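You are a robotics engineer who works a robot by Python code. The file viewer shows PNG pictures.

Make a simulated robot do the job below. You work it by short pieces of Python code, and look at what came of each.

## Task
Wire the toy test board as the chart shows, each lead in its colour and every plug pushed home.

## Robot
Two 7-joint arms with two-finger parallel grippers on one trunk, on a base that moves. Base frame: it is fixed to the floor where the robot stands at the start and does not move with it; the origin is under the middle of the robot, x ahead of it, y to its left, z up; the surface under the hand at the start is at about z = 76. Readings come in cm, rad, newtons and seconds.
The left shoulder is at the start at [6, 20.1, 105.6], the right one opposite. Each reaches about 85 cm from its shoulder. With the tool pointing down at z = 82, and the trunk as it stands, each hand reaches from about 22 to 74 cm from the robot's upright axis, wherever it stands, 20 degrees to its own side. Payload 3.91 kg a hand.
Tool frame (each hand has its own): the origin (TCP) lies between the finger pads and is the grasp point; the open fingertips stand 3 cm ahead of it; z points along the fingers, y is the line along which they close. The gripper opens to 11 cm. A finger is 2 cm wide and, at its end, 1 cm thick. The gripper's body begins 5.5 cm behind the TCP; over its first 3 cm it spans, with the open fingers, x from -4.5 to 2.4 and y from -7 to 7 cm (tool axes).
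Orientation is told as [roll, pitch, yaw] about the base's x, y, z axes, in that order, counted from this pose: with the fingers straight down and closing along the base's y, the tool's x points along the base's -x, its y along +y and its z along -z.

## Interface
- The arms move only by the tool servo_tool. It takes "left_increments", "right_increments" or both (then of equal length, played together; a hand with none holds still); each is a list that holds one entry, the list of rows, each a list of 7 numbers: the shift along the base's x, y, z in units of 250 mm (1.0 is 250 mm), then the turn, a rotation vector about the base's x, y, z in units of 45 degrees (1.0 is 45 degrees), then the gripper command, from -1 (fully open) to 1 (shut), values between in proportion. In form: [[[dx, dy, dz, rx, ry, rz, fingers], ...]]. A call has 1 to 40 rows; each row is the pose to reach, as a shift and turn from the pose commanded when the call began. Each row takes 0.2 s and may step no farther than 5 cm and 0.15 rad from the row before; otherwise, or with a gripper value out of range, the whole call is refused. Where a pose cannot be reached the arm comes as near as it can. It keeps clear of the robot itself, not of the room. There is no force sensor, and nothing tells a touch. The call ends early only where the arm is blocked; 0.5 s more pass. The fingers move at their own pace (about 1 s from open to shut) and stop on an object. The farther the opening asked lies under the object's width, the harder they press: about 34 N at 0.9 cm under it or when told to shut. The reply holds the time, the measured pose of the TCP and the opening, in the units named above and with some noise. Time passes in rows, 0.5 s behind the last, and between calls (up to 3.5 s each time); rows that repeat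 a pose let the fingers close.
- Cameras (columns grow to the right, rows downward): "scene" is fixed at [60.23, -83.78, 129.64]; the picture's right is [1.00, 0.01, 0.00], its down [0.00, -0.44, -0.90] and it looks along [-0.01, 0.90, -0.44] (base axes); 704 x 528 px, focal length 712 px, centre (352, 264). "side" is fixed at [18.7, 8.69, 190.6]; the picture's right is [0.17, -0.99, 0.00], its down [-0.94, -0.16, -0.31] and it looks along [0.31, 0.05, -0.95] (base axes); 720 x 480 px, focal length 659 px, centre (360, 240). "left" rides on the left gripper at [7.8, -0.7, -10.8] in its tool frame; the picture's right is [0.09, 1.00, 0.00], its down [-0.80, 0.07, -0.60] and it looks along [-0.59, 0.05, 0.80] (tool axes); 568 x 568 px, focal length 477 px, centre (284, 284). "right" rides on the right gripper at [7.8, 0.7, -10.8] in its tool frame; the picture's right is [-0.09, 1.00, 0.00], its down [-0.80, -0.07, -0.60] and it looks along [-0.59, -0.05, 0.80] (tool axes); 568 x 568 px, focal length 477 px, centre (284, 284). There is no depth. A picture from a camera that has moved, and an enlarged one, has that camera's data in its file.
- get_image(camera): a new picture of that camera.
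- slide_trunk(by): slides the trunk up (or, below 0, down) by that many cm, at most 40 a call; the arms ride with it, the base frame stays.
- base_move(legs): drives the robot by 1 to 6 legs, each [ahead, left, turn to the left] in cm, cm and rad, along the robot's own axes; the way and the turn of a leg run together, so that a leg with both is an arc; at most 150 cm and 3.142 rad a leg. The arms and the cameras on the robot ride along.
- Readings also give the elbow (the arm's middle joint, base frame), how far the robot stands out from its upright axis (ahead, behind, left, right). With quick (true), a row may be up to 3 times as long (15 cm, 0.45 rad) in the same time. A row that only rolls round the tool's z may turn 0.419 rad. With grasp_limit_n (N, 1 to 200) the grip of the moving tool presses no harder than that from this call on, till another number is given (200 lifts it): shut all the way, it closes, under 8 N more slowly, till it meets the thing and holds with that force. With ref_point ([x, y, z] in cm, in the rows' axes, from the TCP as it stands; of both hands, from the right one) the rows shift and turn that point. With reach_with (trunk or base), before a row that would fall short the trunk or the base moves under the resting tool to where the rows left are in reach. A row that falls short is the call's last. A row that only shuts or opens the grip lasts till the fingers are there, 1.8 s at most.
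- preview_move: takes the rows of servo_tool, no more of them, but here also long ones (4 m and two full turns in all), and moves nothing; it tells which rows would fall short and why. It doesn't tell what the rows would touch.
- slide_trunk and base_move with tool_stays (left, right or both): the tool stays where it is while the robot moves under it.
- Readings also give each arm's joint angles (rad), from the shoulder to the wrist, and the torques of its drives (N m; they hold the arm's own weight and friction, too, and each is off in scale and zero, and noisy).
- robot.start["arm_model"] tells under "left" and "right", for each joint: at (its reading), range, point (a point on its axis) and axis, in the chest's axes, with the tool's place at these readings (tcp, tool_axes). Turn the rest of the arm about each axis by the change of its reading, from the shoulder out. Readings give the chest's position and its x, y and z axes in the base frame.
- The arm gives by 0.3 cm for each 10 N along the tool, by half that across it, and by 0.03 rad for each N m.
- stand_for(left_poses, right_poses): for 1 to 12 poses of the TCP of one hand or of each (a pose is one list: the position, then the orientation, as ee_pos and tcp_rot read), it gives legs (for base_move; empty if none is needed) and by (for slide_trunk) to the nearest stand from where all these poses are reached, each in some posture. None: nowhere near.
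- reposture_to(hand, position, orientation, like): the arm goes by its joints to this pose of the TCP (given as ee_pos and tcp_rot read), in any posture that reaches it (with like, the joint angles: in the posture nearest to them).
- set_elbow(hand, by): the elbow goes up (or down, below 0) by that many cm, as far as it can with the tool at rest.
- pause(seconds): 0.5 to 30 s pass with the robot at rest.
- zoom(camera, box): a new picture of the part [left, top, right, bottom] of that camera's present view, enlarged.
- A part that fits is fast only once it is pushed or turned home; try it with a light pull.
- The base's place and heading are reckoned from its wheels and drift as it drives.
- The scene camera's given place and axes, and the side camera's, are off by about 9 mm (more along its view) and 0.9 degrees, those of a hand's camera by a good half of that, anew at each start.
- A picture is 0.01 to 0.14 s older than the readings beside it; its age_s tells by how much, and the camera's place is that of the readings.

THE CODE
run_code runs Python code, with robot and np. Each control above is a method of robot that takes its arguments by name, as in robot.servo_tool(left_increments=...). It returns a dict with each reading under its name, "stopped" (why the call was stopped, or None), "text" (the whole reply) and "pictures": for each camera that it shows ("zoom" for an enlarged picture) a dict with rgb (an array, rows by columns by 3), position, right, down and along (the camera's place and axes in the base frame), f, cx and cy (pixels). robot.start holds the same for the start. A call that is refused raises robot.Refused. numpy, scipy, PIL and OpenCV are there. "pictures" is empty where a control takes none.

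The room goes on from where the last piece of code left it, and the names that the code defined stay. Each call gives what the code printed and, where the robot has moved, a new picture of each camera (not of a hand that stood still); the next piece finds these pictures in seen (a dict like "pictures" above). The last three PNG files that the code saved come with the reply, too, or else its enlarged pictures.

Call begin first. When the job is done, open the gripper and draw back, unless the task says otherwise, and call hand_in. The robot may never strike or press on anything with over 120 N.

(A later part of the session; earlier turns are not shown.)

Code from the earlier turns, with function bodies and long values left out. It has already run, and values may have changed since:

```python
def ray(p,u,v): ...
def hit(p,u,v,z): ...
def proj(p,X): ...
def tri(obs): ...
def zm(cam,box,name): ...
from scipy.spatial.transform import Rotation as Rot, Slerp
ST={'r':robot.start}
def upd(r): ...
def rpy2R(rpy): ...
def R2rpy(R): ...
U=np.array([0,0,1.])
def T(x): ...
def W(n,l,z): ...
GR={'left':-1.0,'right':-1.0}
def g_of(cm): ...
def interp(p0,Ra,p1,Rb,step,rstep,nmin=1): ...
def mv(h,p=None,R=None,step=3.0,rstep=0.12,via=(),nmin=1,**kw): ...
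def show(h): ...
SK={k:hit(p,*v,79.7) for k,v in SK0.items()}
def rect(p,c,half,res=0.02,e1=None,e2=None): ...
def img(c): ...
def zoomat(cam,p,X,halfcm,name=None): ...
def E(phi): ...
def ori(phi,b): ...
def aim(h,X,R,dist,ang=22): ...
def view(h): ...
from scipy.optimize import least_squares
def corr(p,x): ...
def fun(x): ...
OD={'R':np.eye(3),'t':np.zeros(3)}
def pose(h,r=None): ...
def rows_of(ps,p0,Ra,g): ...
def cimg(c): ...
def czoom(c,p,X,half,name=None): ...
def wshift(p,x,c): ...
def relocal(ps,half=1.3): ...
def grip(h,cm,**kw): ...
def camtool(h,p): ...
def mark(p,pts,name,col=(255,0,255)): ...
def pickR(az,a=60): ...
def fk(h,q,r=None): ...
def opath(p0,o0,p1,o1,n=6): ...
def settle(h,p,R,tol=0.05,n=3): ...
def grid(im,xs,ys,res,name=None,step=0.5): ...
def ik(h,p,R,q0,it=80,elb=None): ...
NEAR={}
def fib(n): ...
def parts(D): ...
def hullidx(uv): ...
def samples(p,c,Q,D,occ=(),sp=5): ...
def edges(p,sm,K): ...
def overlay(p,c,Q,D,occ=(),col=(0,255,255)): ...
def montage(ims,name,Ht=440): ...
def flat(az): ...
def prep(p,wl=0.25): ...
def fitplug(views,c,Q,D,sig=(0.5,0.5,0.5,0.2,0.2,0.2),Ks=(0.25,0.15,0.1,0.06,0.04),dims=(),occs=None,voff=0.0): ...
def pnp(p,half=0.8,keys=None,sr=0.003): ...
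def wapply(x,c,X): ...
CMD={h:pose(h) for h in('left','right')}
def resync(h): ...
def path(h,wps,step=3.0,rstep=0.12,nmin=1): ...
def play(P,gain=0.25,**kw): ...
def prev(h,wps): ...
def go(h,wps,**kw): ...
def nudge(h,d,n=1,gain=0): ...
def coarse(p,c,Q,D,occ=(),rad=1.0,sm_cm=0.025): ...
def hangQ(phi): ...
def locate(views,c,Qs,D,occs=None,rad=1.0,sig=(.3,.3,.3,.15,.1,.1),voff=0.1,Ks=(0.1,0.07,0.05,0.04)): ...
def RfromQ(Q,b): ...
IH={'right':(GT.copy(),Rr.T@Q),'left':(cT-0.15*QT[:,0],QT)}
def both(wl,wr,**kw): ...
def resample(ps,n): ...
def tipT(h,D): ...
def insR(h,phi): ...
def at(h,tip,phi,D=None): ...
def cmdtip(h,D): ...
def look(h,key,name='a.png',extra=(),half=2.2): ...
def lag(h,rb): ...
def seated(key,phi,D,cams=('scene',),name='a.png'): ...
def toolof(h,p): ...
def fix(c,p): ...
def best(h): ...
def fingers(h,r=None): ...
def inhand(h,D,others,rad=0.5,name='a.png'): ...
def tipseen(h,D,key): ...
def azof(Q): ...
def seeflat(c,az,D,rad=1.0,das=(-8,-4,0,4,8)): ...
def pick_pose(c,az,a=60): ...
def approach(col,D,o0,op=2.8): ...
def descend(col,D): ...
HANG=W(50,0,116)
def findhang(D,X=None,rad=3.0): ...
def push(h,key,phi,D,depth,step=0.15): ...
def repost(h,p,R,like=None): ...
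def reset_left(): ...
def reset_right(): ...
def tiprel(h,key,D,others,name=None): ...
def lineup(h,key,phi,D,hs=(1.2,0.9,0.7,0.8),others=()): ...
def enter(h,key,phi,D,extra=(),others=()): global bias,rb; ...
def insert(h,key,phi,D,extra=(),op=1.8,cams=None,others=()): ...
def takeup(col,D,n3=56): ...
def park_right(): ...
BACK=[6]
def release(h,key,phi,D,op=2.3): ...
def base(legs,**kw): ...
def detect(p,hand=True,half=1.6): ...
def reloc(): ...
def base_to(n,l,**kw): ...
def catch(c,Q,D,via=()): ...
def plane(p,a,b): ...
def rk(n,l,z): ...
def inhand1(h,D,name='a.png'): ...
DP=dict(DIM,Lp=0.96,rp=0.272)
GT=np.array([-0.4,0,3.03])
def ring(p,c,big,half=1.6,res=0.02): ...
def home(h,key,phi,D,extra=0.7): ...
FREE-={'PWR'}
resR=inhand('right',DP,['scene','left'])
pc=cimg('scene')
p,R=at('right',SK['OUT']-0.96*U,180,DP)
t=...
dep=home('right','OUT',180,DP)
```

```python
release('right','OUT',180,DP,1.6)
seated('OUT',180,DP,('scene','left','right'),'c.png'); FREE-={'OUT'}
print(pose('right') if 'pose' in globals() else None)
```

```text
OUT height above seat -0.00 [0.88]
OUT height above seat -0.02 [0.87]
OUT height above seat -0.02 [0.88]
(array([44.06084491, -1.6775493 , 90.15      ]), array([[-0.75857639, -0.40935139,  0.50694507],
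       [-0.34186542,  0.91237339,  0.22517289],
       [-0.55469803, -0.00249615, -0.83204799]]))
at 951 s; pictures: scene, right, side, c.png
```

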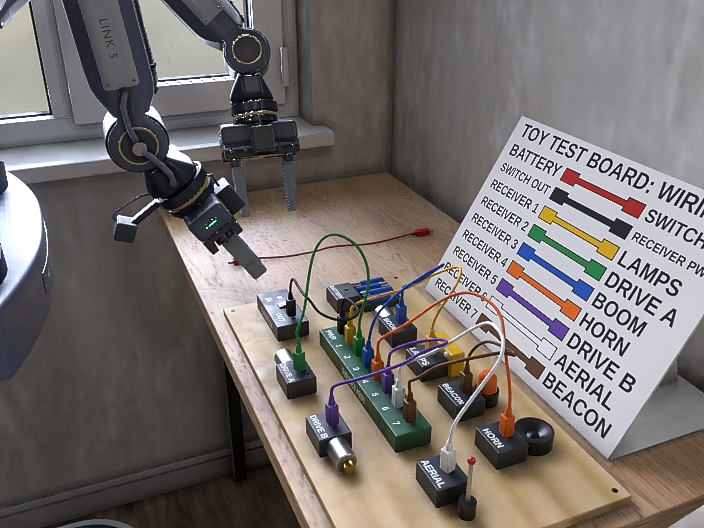

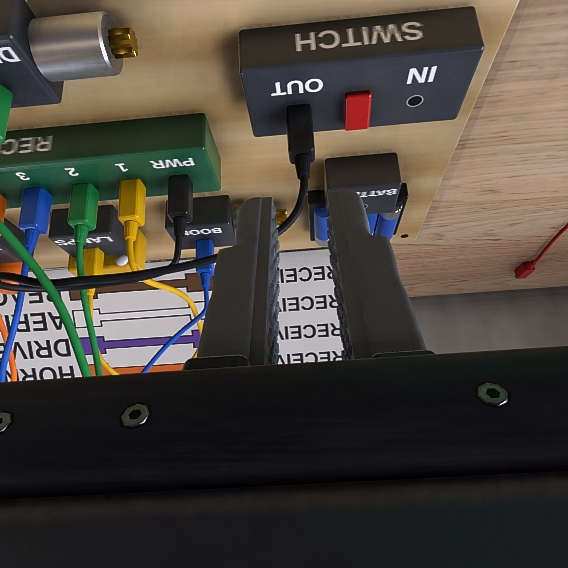

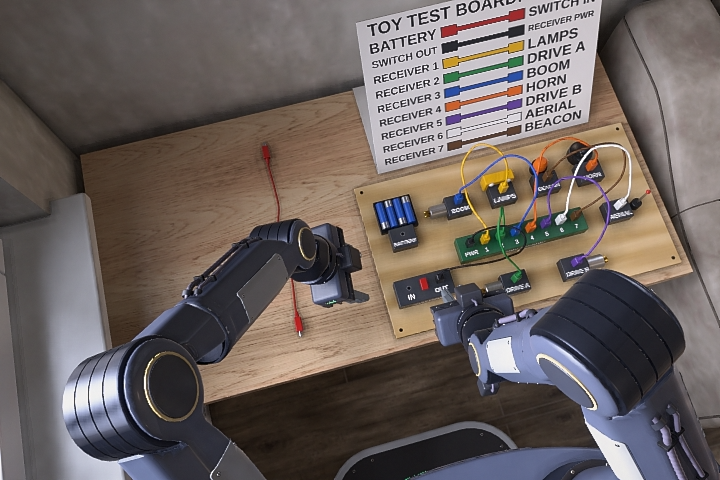

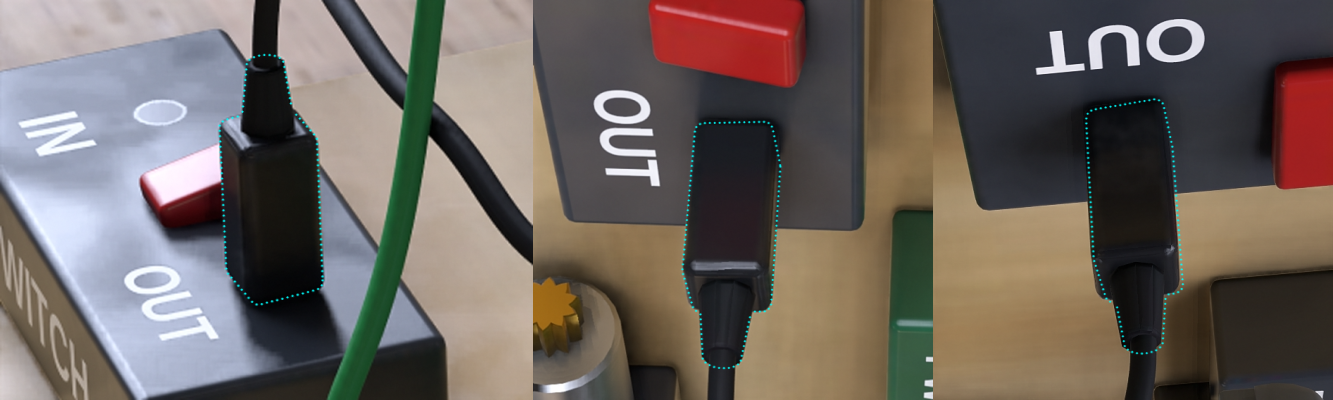

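```python
go('right',[(W(36,-24,101),ori(190,18)),(W(40,-46,108),ori(205,15))])
r=go('left',[(W(44,-3,100),ori(100,15)),(W(42,0,105),ori(176,0))])
r=robot.pause(seconds=0.5)
print(r['text'])
import inspect
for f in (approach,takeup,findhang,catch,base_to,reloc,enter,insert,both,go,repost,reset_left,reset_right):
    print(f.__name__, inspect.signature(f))
print(HANG,T(HANG),FREE,T(NEAR['red']))
```

```text
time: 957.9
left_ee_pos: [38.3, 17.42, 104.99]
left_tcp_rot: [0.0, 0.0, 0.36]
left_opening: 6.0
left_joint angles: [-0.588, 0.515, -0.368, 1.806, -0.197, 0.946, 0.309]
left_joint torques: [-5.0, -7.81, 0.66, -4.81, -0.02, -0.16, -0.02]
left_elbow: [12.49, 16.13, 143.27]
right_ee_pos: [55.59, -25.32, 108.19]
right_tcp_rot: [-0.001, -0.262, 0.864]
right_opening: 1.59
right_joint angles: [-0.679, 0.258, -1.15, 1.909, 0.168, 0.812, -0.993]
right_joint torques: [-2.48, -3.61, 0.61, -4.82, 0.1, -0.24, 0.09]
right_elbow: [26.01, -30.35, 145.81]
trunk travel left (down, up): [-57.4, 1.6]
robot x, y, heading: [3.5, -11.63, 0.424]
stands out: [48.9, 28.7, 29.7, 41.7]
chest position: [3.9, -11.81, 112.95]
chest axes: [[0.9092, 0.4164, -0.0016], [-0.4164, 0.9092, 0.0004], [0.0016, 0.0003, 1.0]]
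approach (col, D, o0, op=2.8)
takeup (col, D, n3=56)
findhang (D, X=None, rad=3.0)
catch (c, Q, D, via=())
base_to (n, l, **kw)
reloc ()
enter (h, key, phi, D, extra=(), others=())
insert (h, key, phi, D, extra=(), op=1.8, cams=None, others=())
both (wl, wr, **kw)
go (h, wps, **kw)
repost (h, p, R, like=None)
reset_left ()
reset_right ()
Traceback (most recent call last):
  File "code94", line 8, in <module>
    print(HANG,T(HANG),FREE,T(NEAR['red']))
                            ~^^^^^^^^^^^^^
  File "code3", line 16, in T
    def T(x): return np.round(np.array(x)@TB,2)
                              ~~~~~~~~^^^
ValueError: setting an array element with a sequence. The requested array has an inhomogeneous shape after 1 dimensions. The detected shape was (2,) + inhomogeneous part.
at 958 s; pictures: scene, right, left, side
```

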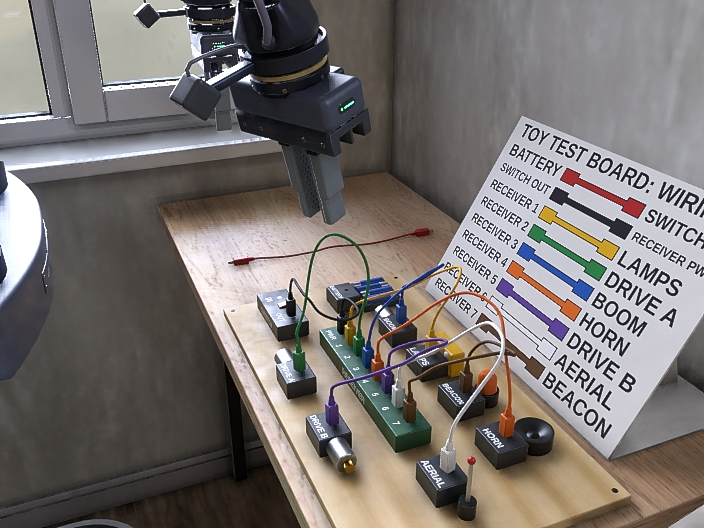

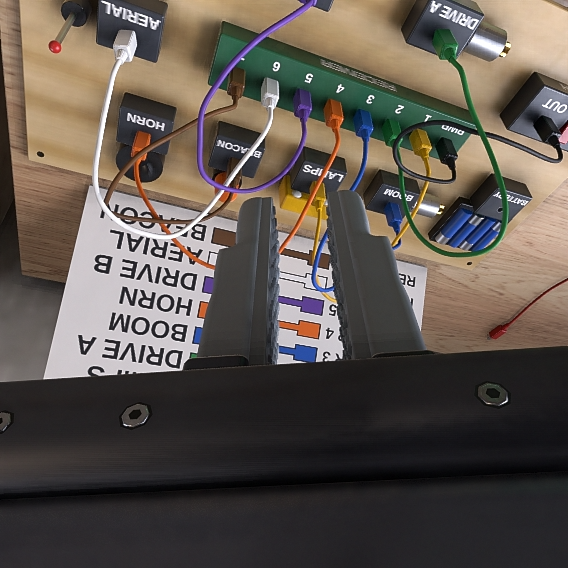

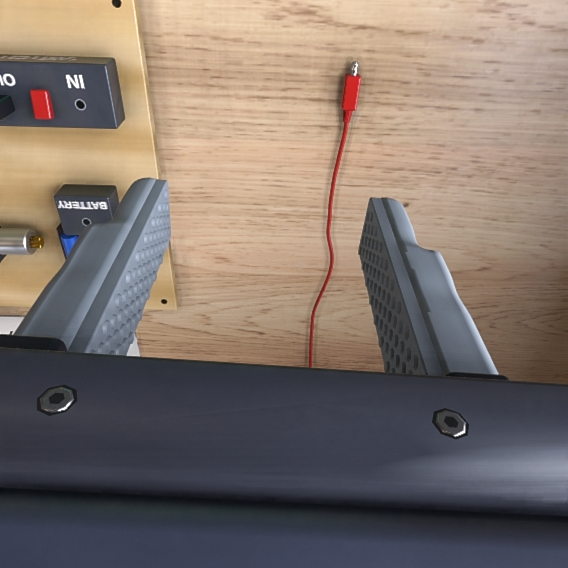

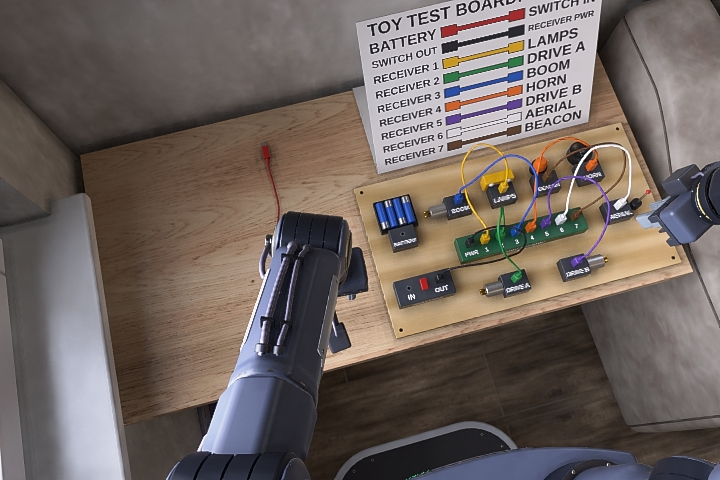

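```python
print(T(HANG),FREE,NEAR['red'],GT,BACK,DP)
```

```text
[ 50.  -0. 116.] {'IN', 'BAT'} (array([38.27959928, 24.0262517 , 76.55      ]), np.float64(176.0532307413096)) [-0.4   0.    3.03] [4] {'Lb': 2.56, 'Wb': 1.11, 'Lp': 0.96, 'rp': 0.272, 'Lo': 1.02, 'r1': 0.38, 'r2': 0.26}
at 958 s; pictures: none, as the robot has not moved
```

```python
prep.__defaults__=(0.25,)
c,az=NEAR['red'];t1,R1=pick_pose(c,az);print(T(t1))
p0=CMD['left'][0];pm=t1+W(2,0,0);pm[2]=98
wps=opath(p0,(176,0),pm,(az,-10),4)+opath(pm,(az,-10),t1+8*U,(az,-60),4)+[(t1+3*U,R1),(t1,R1)]
print(prev('left',wps)['text'])
```

```text
[47.05  5.76 78.47]
left hand would fall short: row 8, 9, 10 (row 8: joint 6 at its end (1 is at the shoulder); short by 0.5 cm and 0.035 rad; no clear posture reaches the last pose from here; it does with the base 10.0 cm ahead and 0.0 to the left; it does with the tool turned by [0.297, -0.279, -0.314] rad about the base axes; with reach_with the robot looks for a place from which the rows are in reach)
at 958 s; pictures: scene, side
```

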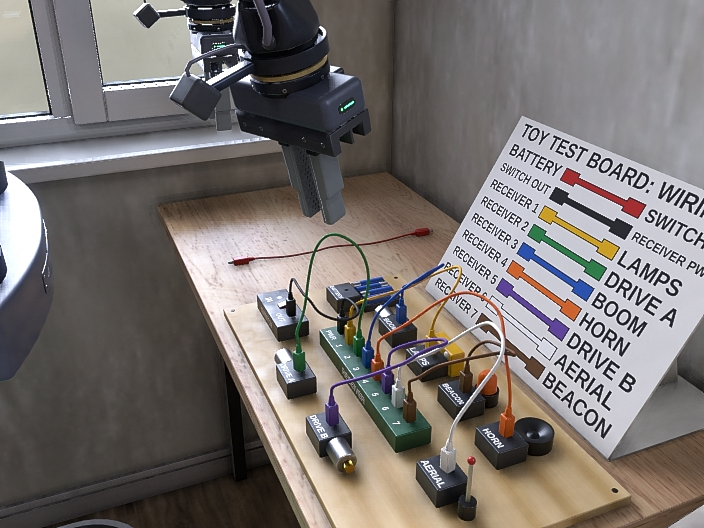

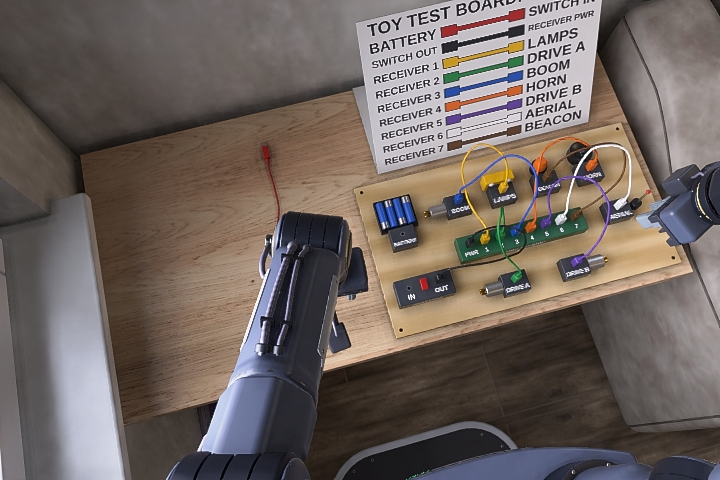

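```python
base_to(7,-10,tool_stays='left')
print(ST['r']['text'][:900])
print([list(detect(cimg(h),half=1.1).keys()) for h in ('left','right')])
```

```text
[10.92, -6.81, 0.43] [  7.18 -10.56 113.03]
time: 960.9
left_ee_pos: [38.46, 17.23, 104.95]
left_tcp_rot: [0.001, -0.002, 0.359]
left_opening: 6.0
left_joint angles: [-0.75, 0.36, -0.367, 2.08, -0.257, 0.874, 0.506]
left_joint torques: [-4.08, -5.71, 0.72, -4.62, -0.03, -0.05, 0.04]
left_elbow: [14.49, 20.52, 145.58]
right_ee_pos: [62.67, -20.27, 108.27]
right_tcp_rot: [-0.001, -0.262, 0.864]
right_opening: 1.59
right_joint angles: [-0.679, 0.258, -1.15, 1.909, 0.169, 0.812, -0.993]
right_joint torques: [-2.11, -3.79, 0.76, -4.96, 0.13, -0.18, 0.14]
right_elbow: [33.1, -25.15, 145.49]
trunk travel left (down, up): [-57.4, 1.6]
robot x, y, heading: [10.92, -6.81, 0.43]
stands out: [44.8, 28.7, 30.0, 41.7]
chest position: [10.92, -6.61, 113.03]
chest axes: [[0.9096, 0.4155, -0.0014], [-0.4155, 0.9096, 0.0004], [0.0014, 0.0002, 1.0]]
[['IN', 'BAT'], ['BAT']]
at 961 s; pictures: scene, right, side
```

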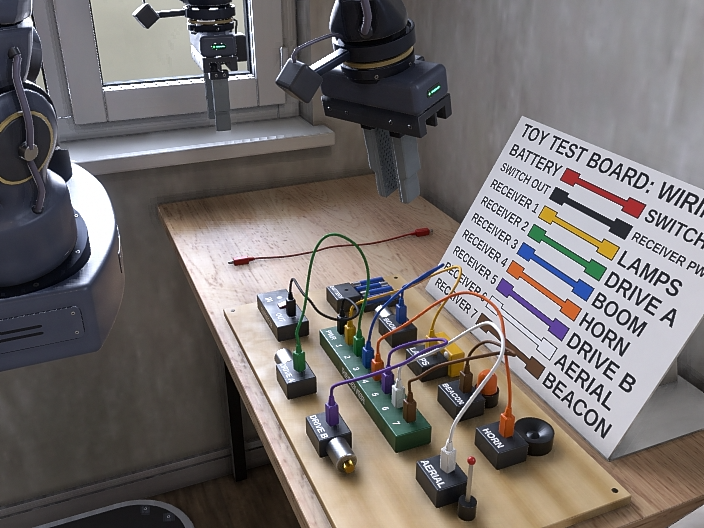

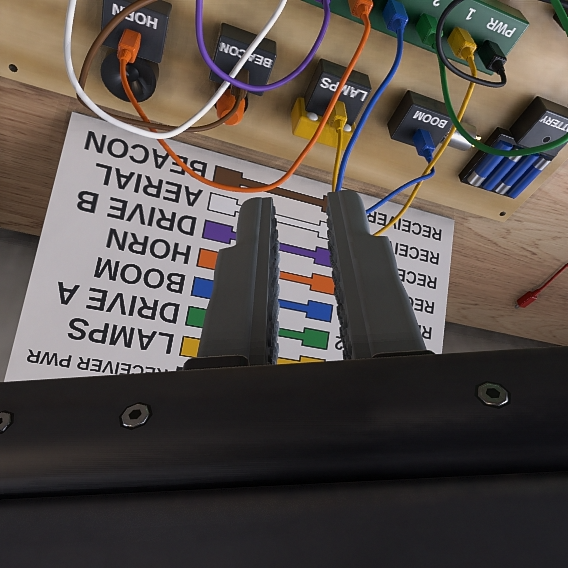

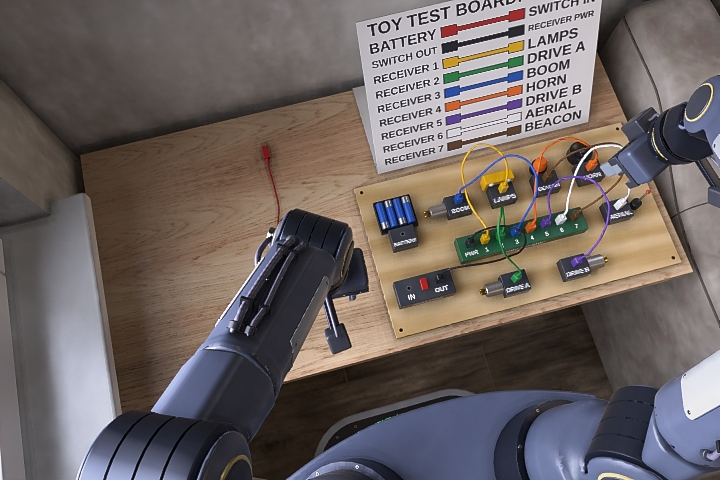

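```python
def relocal(ps,half=1.3):
    ob=[detect(p,half=half) for p in ps];c=W(50,-15,79.5)
    f=lambda x:np.r_[np.concatenate([proj(wshift(p,np.r_[x[:2],0,0,0,x[2]],c),SK[k])-uv for p,o in zip(ps,ob) for k,uv in o.items()]),x[2]/0.003]
    s=least_squares(f,np.zeros(3),loss='soft_l1');print([len(o) for o in ob],s.x,np.abs(s.fun).max())
    R=Rot.from_rotvec([0,0,s.x[2]]).as_matrix();OD['R']=R@OD['R'];OD['t']=R@(OD['t']-c)+c+np.r_[s.x[:2],0]
reloc()
im=approach('red',DP,(176,0),op=2.6);montage([im],'a.png',500)
```

```text
[2, 1] [-1.77217344e-01  2.72997381e-03 -1.85219616e-05] 0.7143505122858187
left T [46.78  5.82 81.47] z [-0.86  0.06 -0.5 ] x [-0.5   0.04  0.87] open 2.58 q [-0.098, 1.475, -0.274, 1.075, -0.038, 1.667, 0.063] elb [ 46.73   7.64 117.18]
plug [45.08  5.72 76.55] 176.6 ([0.69], [0.64])
at 965 s; pictures: scene, left, side, a.png
```

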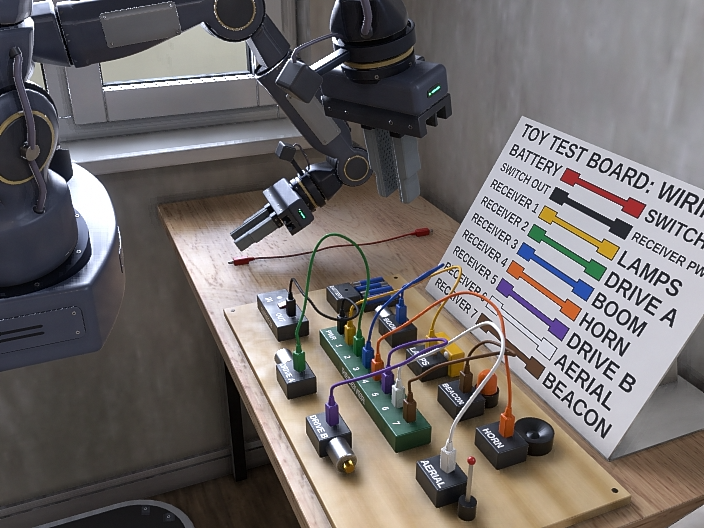

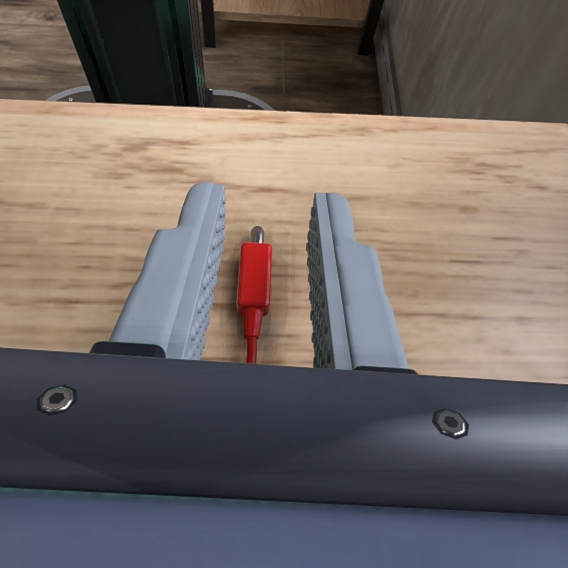

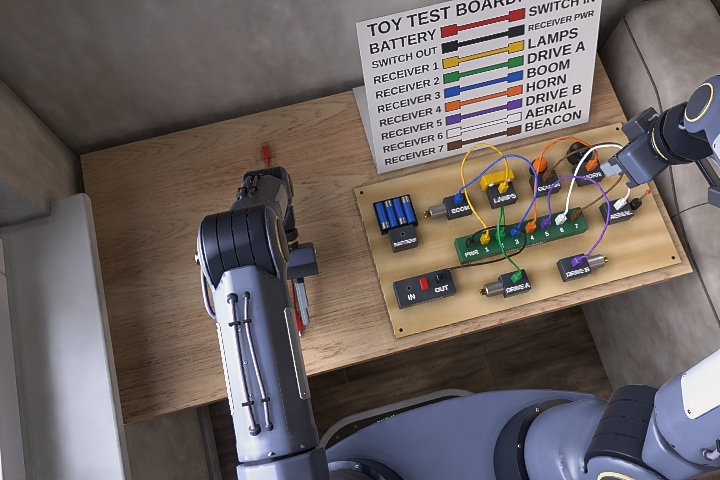

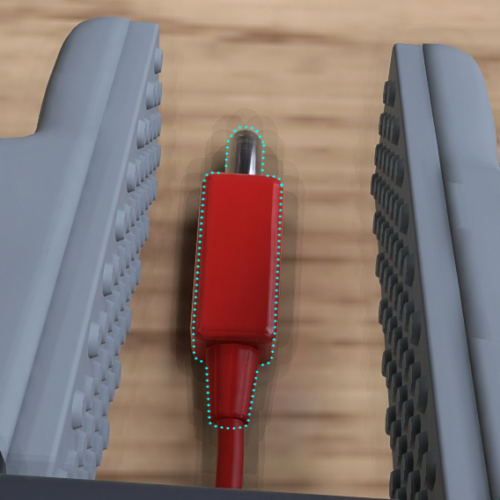

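```python
HANG=W(50,9,116)
im=takeup('red',DP,56);montage([im],'a.png',400);show('left')
```

```text
plug [44.91  5.7  76.55] 176.7 ([0.7], [0.65])
opening 1.05
opening 1.05
left T [ 50.06   8.95 115.96] z [-0.    0.18 -0.98] x [-0.    0.98  0.18] open 1.05 q [-0.387, 0.302, -0.091, 1.665, -0.485, 1.37, -1.122] elb [ 22.48  17.06 144.79]
at 997 s; pictures: scene, left, side, a.png
```

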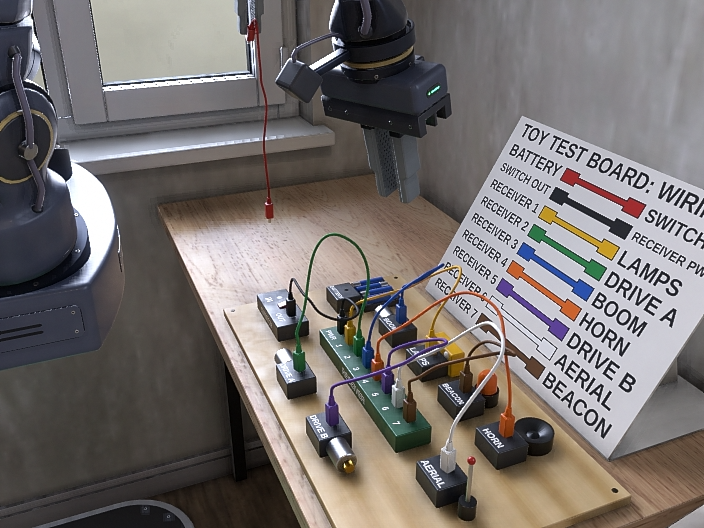

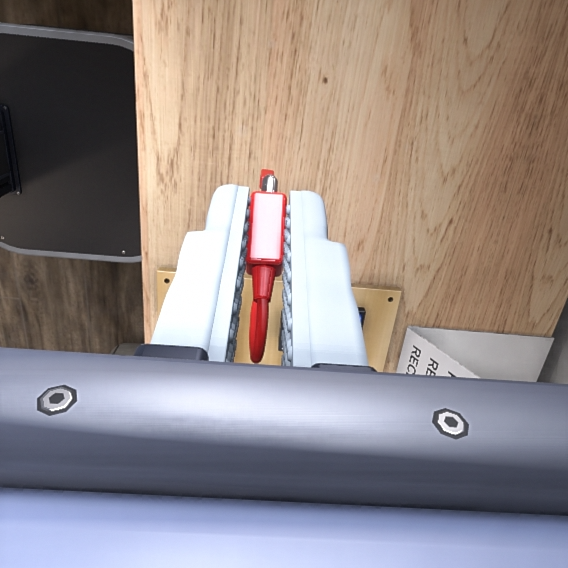

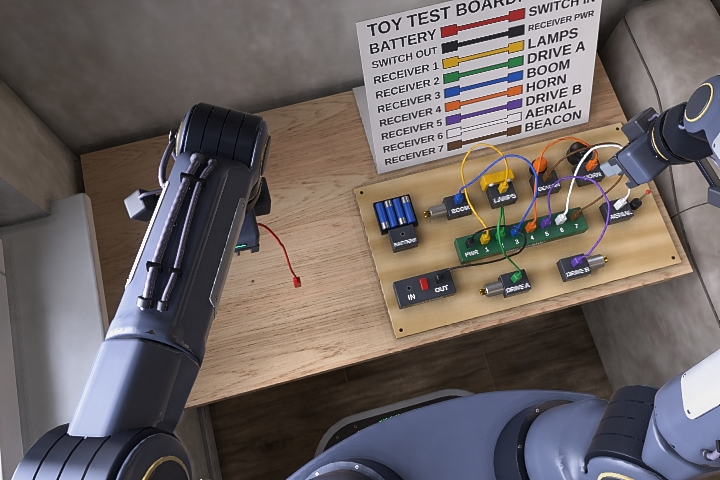

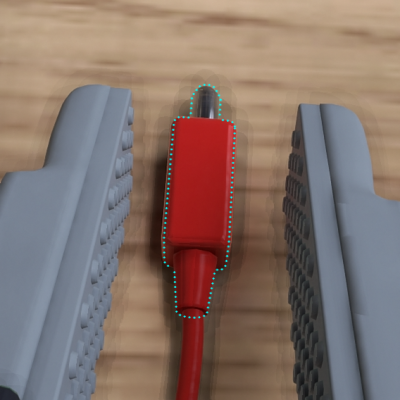

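```python
base_to(-2,-10,tool_stays='left')
show('right');show('left')
go('right',[(W(42,-30,108),ori(215,18))]);show('right')
upd(robot.pause(seconds=10))
print([list(detect(cimg(h),half=1.1).keys()) for h in ('left','right')])
c,Q,ims=findhang(DP);montage(ims,'a.png',500)
```

```text
[2.25, -10.17, 0.427] [ -1.76 -10.03 113.03]
right T [ 39.38 -43.76 108.08] z [ 0.24  0.11 -0.97] x [-0.88 -0.41 -0.26] open 1.59 q [-0.681, 0.258, -1.15, 1.911, 0.168, 0.81, -0.993] elb [ 10.38 -36.43 145.65]
left T [ 49.96   9.14 116.06] z [-0.    0.18 -0.98] x [-0.    0.98  0.18] open 1.05 q [-0.346, 0.548, -0.124, 1.309, -0.45, 1.435, -1.236] elb [ 20.84  14.68 142.11]
right T [ 42.04 -29.75 107.98] z [ 0.25  0.17 -0.95] x [-0.78 -0.54 -0.31] open 1.59 q [-0.883, 0.36, -1.0, 1.969, 0.23, 0.712, -0.859] elb [ 11.35 -32.4  145.92]
[[], ['IN', 'BAT']]
hanging [49.94  3.92 85.62] phi 268 axis [-0.02  0.02 -1.  ] ([0.69, 0.72], [0.86, 0.8], [array([ 0., -0.]), array([0., 0.])])
at 1011 s; pictures: scene, right, side, a.png
```

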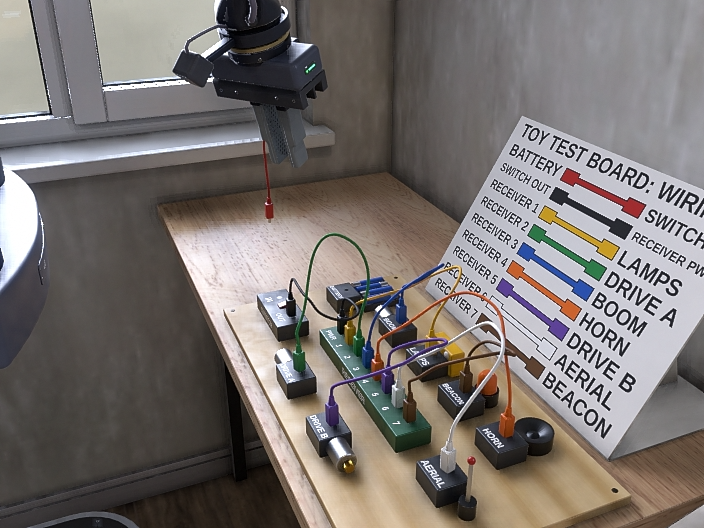

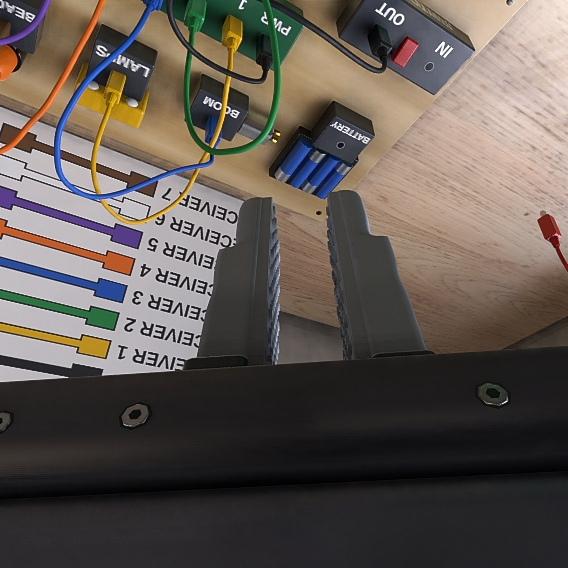

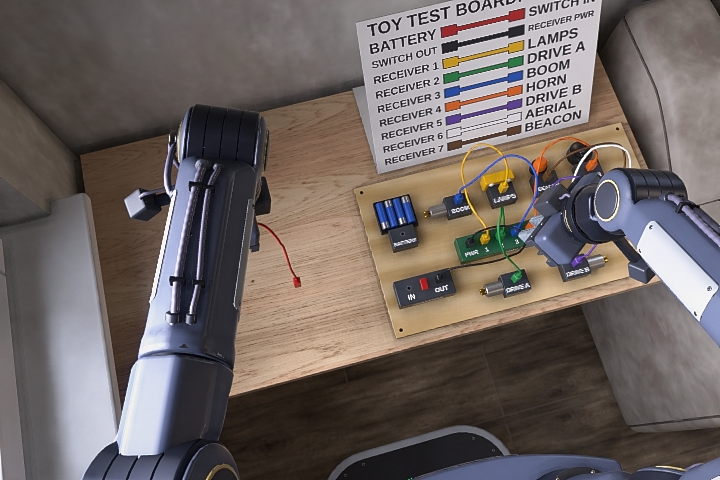

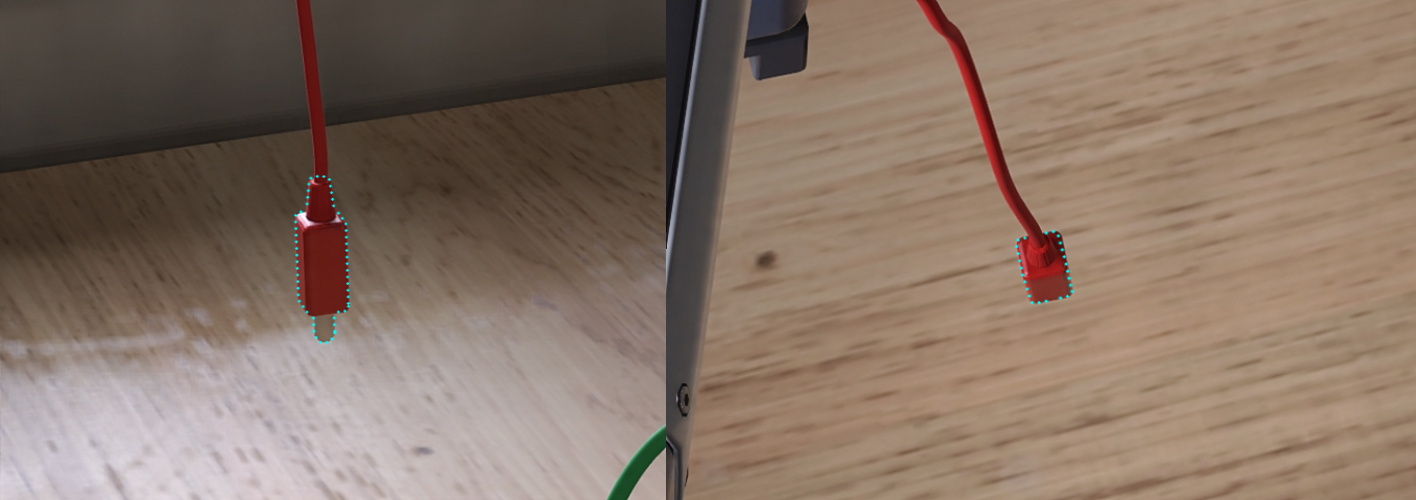

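```python
reloc()
ims=catch(c,Q,DP,via=[(W(44,-20,108),ori(255,25))]);montage(ims,'a.png',400)
```

```text
[0, 2] [2.33457760e-01 1.30934076e-01 1.06387312e-04] 0.2522294273434227
right T [49.73 -0.66 87.67] z [ 0.    0.56 -0.83] x [-0.03 -0.82 -0.56] open 2.96 q [-0.417, 1.189, -0.188, 1.417, 0.78, 0.597, -1.852] elb [ 32.74 -22.8  129.05]
hanging [49.95  3.92 85.65] shift [ 0.01 -0.    0.03] w [-0.1  -0.99 -0.03] ([0.73, 0.73], [0.67, 0.78], [array([ 0.9, -0.4]), array([-0.2, -0.6])])
opening 1.1
at 1019 s; pictures: scene, right, side, a.png
```

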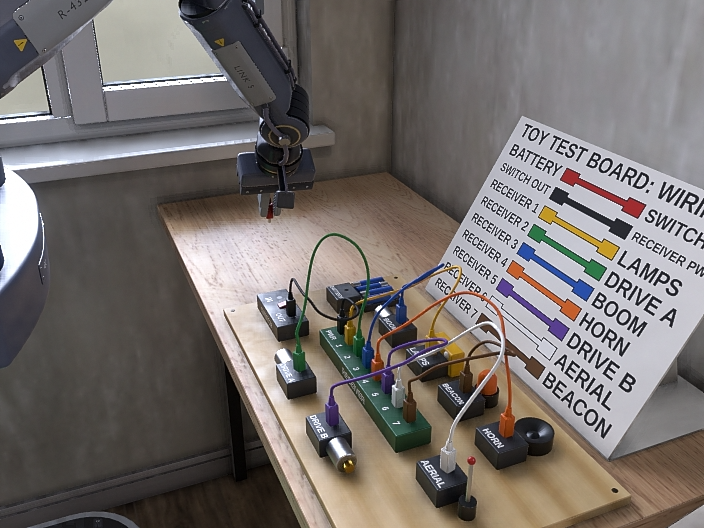

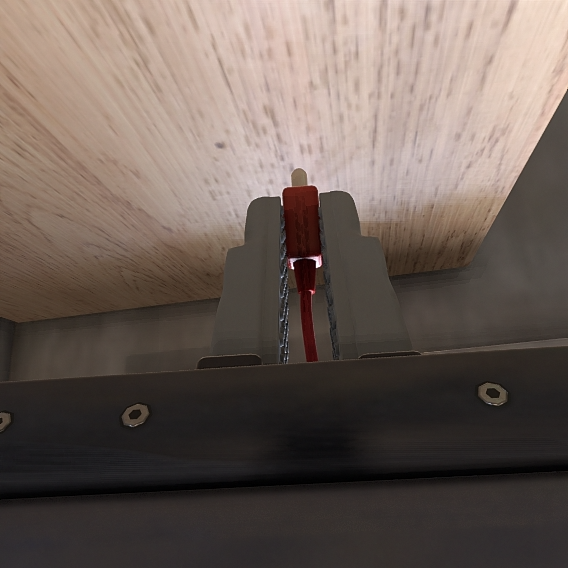

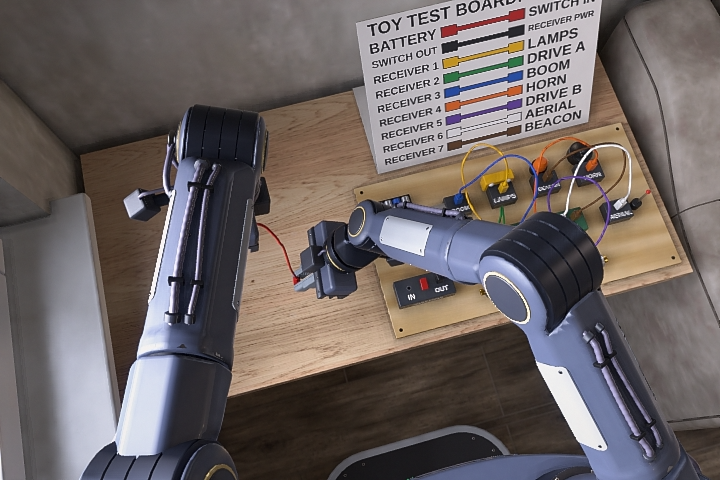

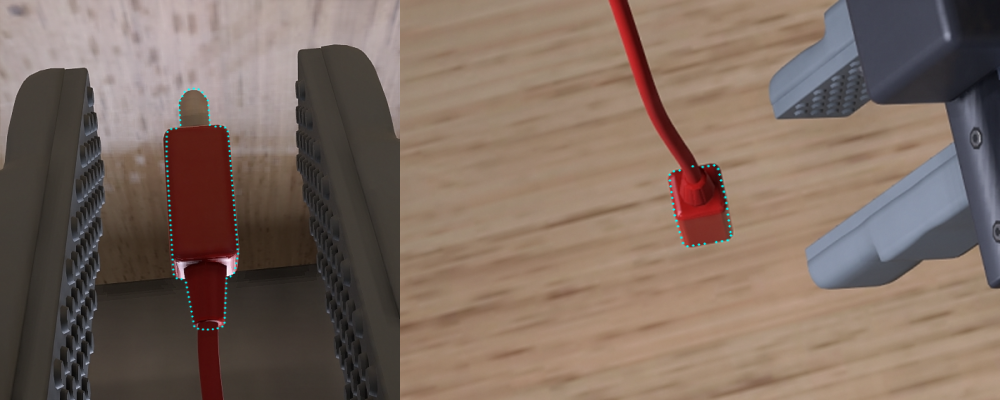

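```python
IH['right']=inhand1('right',DP,None);IH['left']=inhand1('left',DP,None)
wl=[at('left',W(53,15,102),90,DP),at('left',W(55,10,92),90,DP),at('left',W(55,-2,87),90,DP),at('left',SK['BAT']+4*U,90,DP)]
wr=[at('right',W(47,0,86),255,DP),at('right',W(42,-3,86),230,DP),at('right',W(39,-7,85),205,DP),at('right',W(38,-11,84),197,DP)]
both(wl,wr,step=1.5,rstep=0.08);show('left');show('right')
```

```text
right c [-0.325  0.028  3.146] tip [0.9  0.03 5.02] 0.65 [0.86]
left c [-0.607  0.093  2.781] tip [0.51 0.09 4.72] 0.66 [0.86]
left T [ 55.14 -14.19  87.7 ] z [-0.   -0.5  -0.87] x [-0.    0.87 -0.5 ] open 1.05 q [-0.171, 1.211, 0.072, 1.23, 0.169, 0.672, -1.506] elb [ 35.48   9.27 125.79]
right T [ 36.16 -11.5   88.7 ] z [ 0.52  0.16 -0.84] x [-0.8  -0.24 -0.54] open 1.1 q [-0.017, 1.079, 0.515, 2.293, 0.826, -0.988, -0.997] elb [ 33.65 -34.98 128.22]
at 1026 s; pictures: scene, right, left, side, 1621_zoom.png, 1623_zoom.png
```

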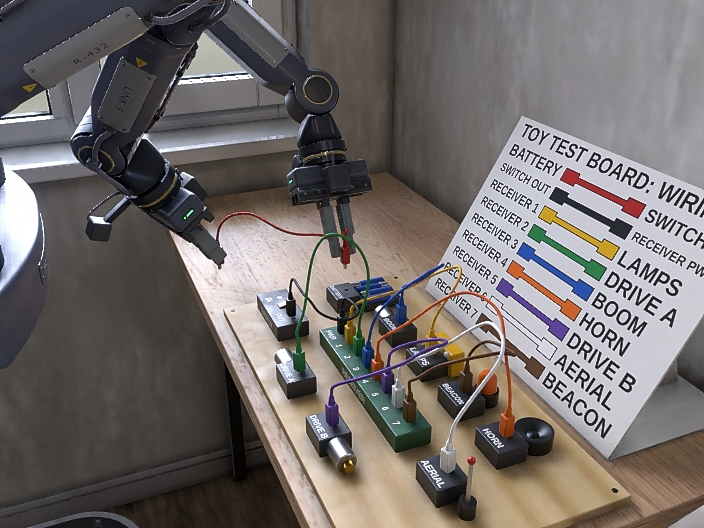

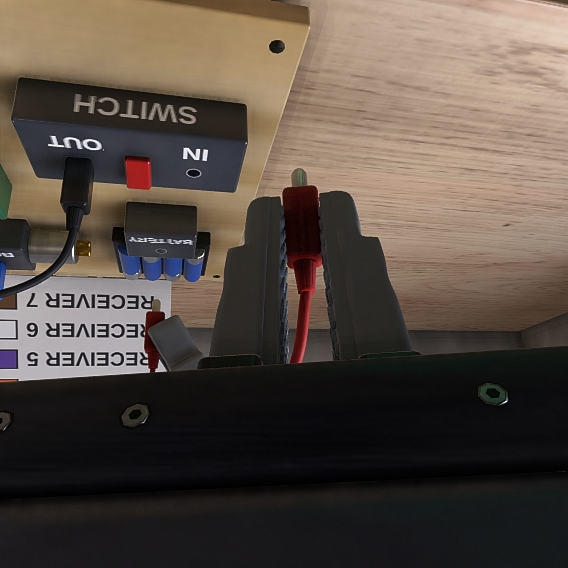

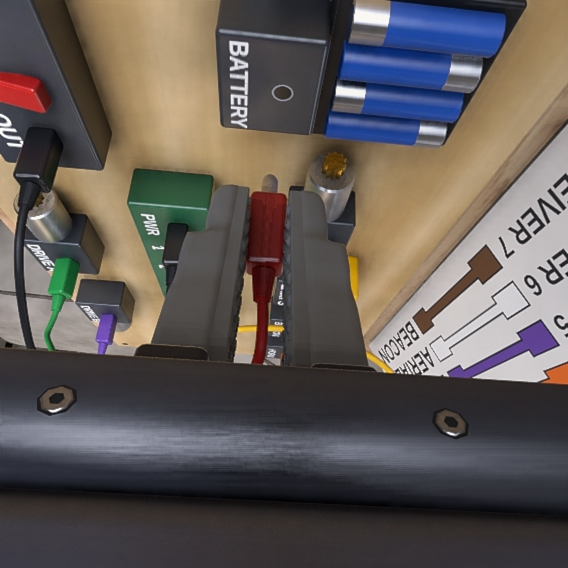

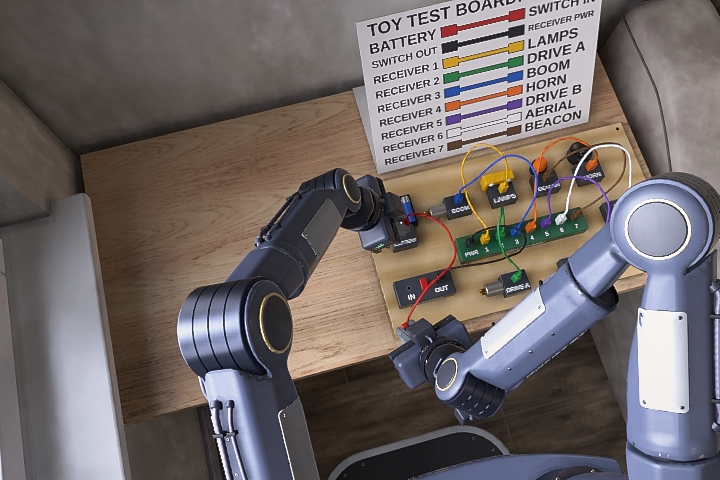

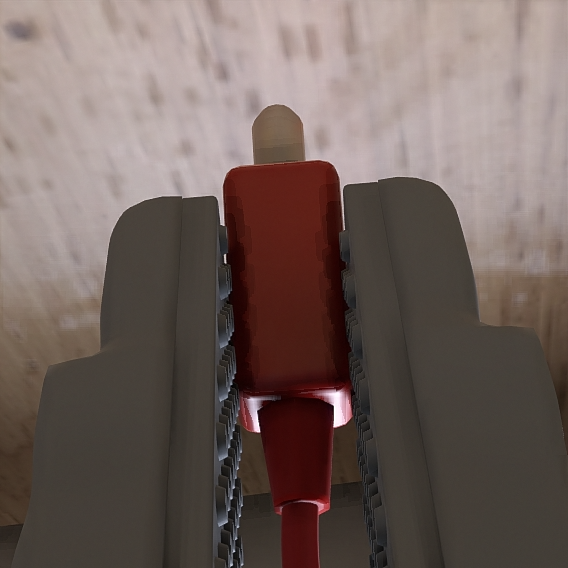

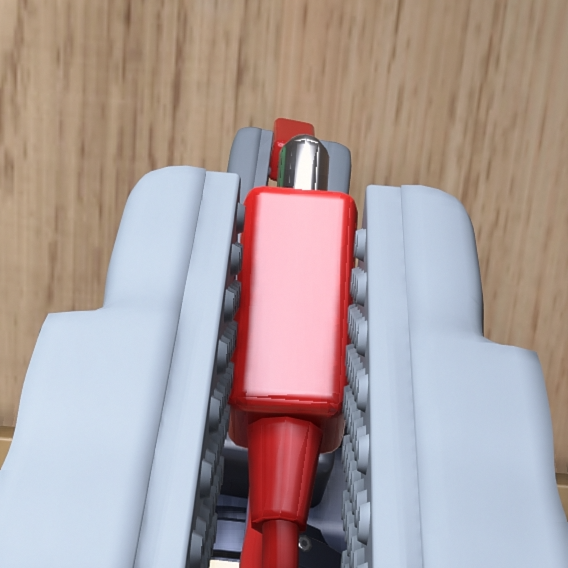

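```python
mv('left',*at('left',SK['BAT']+2.2*U,90,DP),step=0.8)
IH['left']=inhand('left',DP,['right','scene'])
```

```text
right 2 [-0.01 -0.02  0.05]
left pnp 1 [0. 0. 0.] c [-0.639 -0.019  3.035] axis [ 0.506 -0.005  0.862] b 30.4 tip [ 0.49 -0.03  4.97] ([0.65, 0.68, 0.73], [0.92, 0.8, 0.92], [array([-10.4,  -7.8]), array([-0.1,  5.1]), array([ 8.5, -0.9])])
at 1027 s; pictures: scene, left, side, a.png
```

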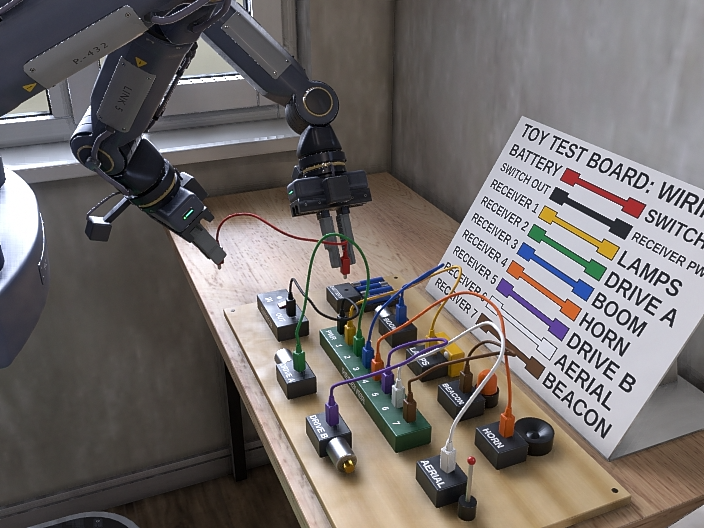

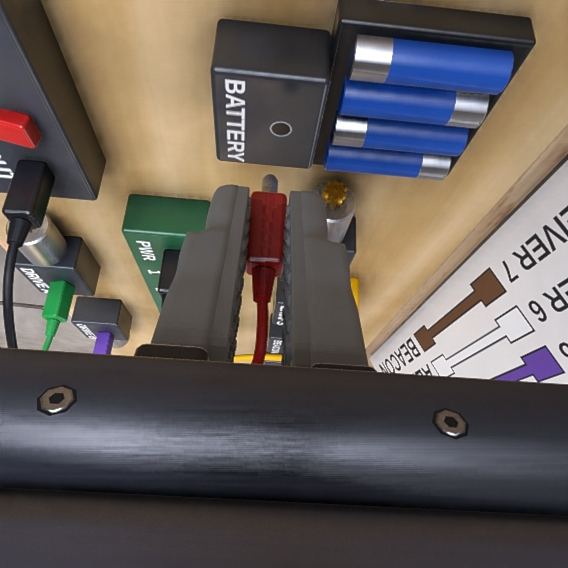

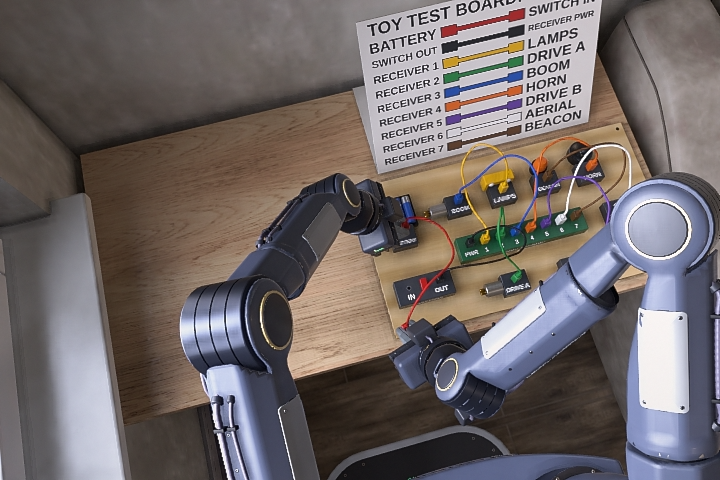

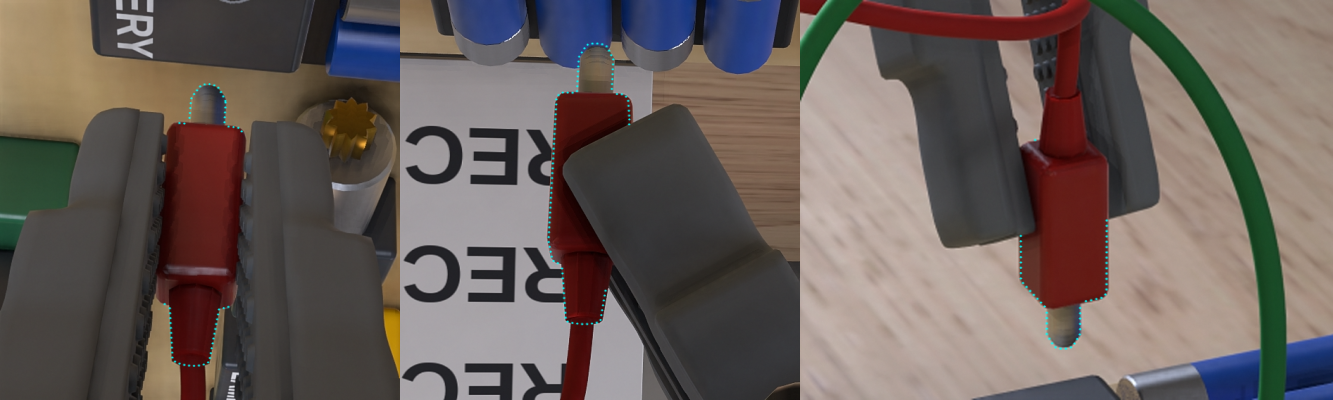

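```python
IH['left']=(np.array([-0.607,0.093,2.781]),IH['left'][1]);IH['left']=inhand1('left',DP,'c.png')
bias,rb,n=lineup('left','BAT',90,DP,others=('right',));print(n)
look('left','BAT','b.png',('right','scene'))
```

```text
left c [-0.612  0.101  2.772] tip [0.52 0.09 4.7 ] 0.64 [0.91]
[own [-0.21  0.05  1.13] res 0.2] 1.2 [-0.21 -0.16  0.98] 1 True | [own [0.01 0.17 1.13] res 0.4] 0.9 [ 0.01 -0.03  0.98] 1 True | [own [0.01 0.2  0.82] res 0.5] 0.7 [0.01 0.01 0.68] 1 True | [own [0.04 0.21 0.93] res 0.4] 0.8 [0.04 0.05 0.81] 1 True | bias [-0.19 -0.15 -0.18] sd [0.01 0.03 0.03]
4
at 1030 s; pictures: scene, left, side, c.png, a.png, b.png
```

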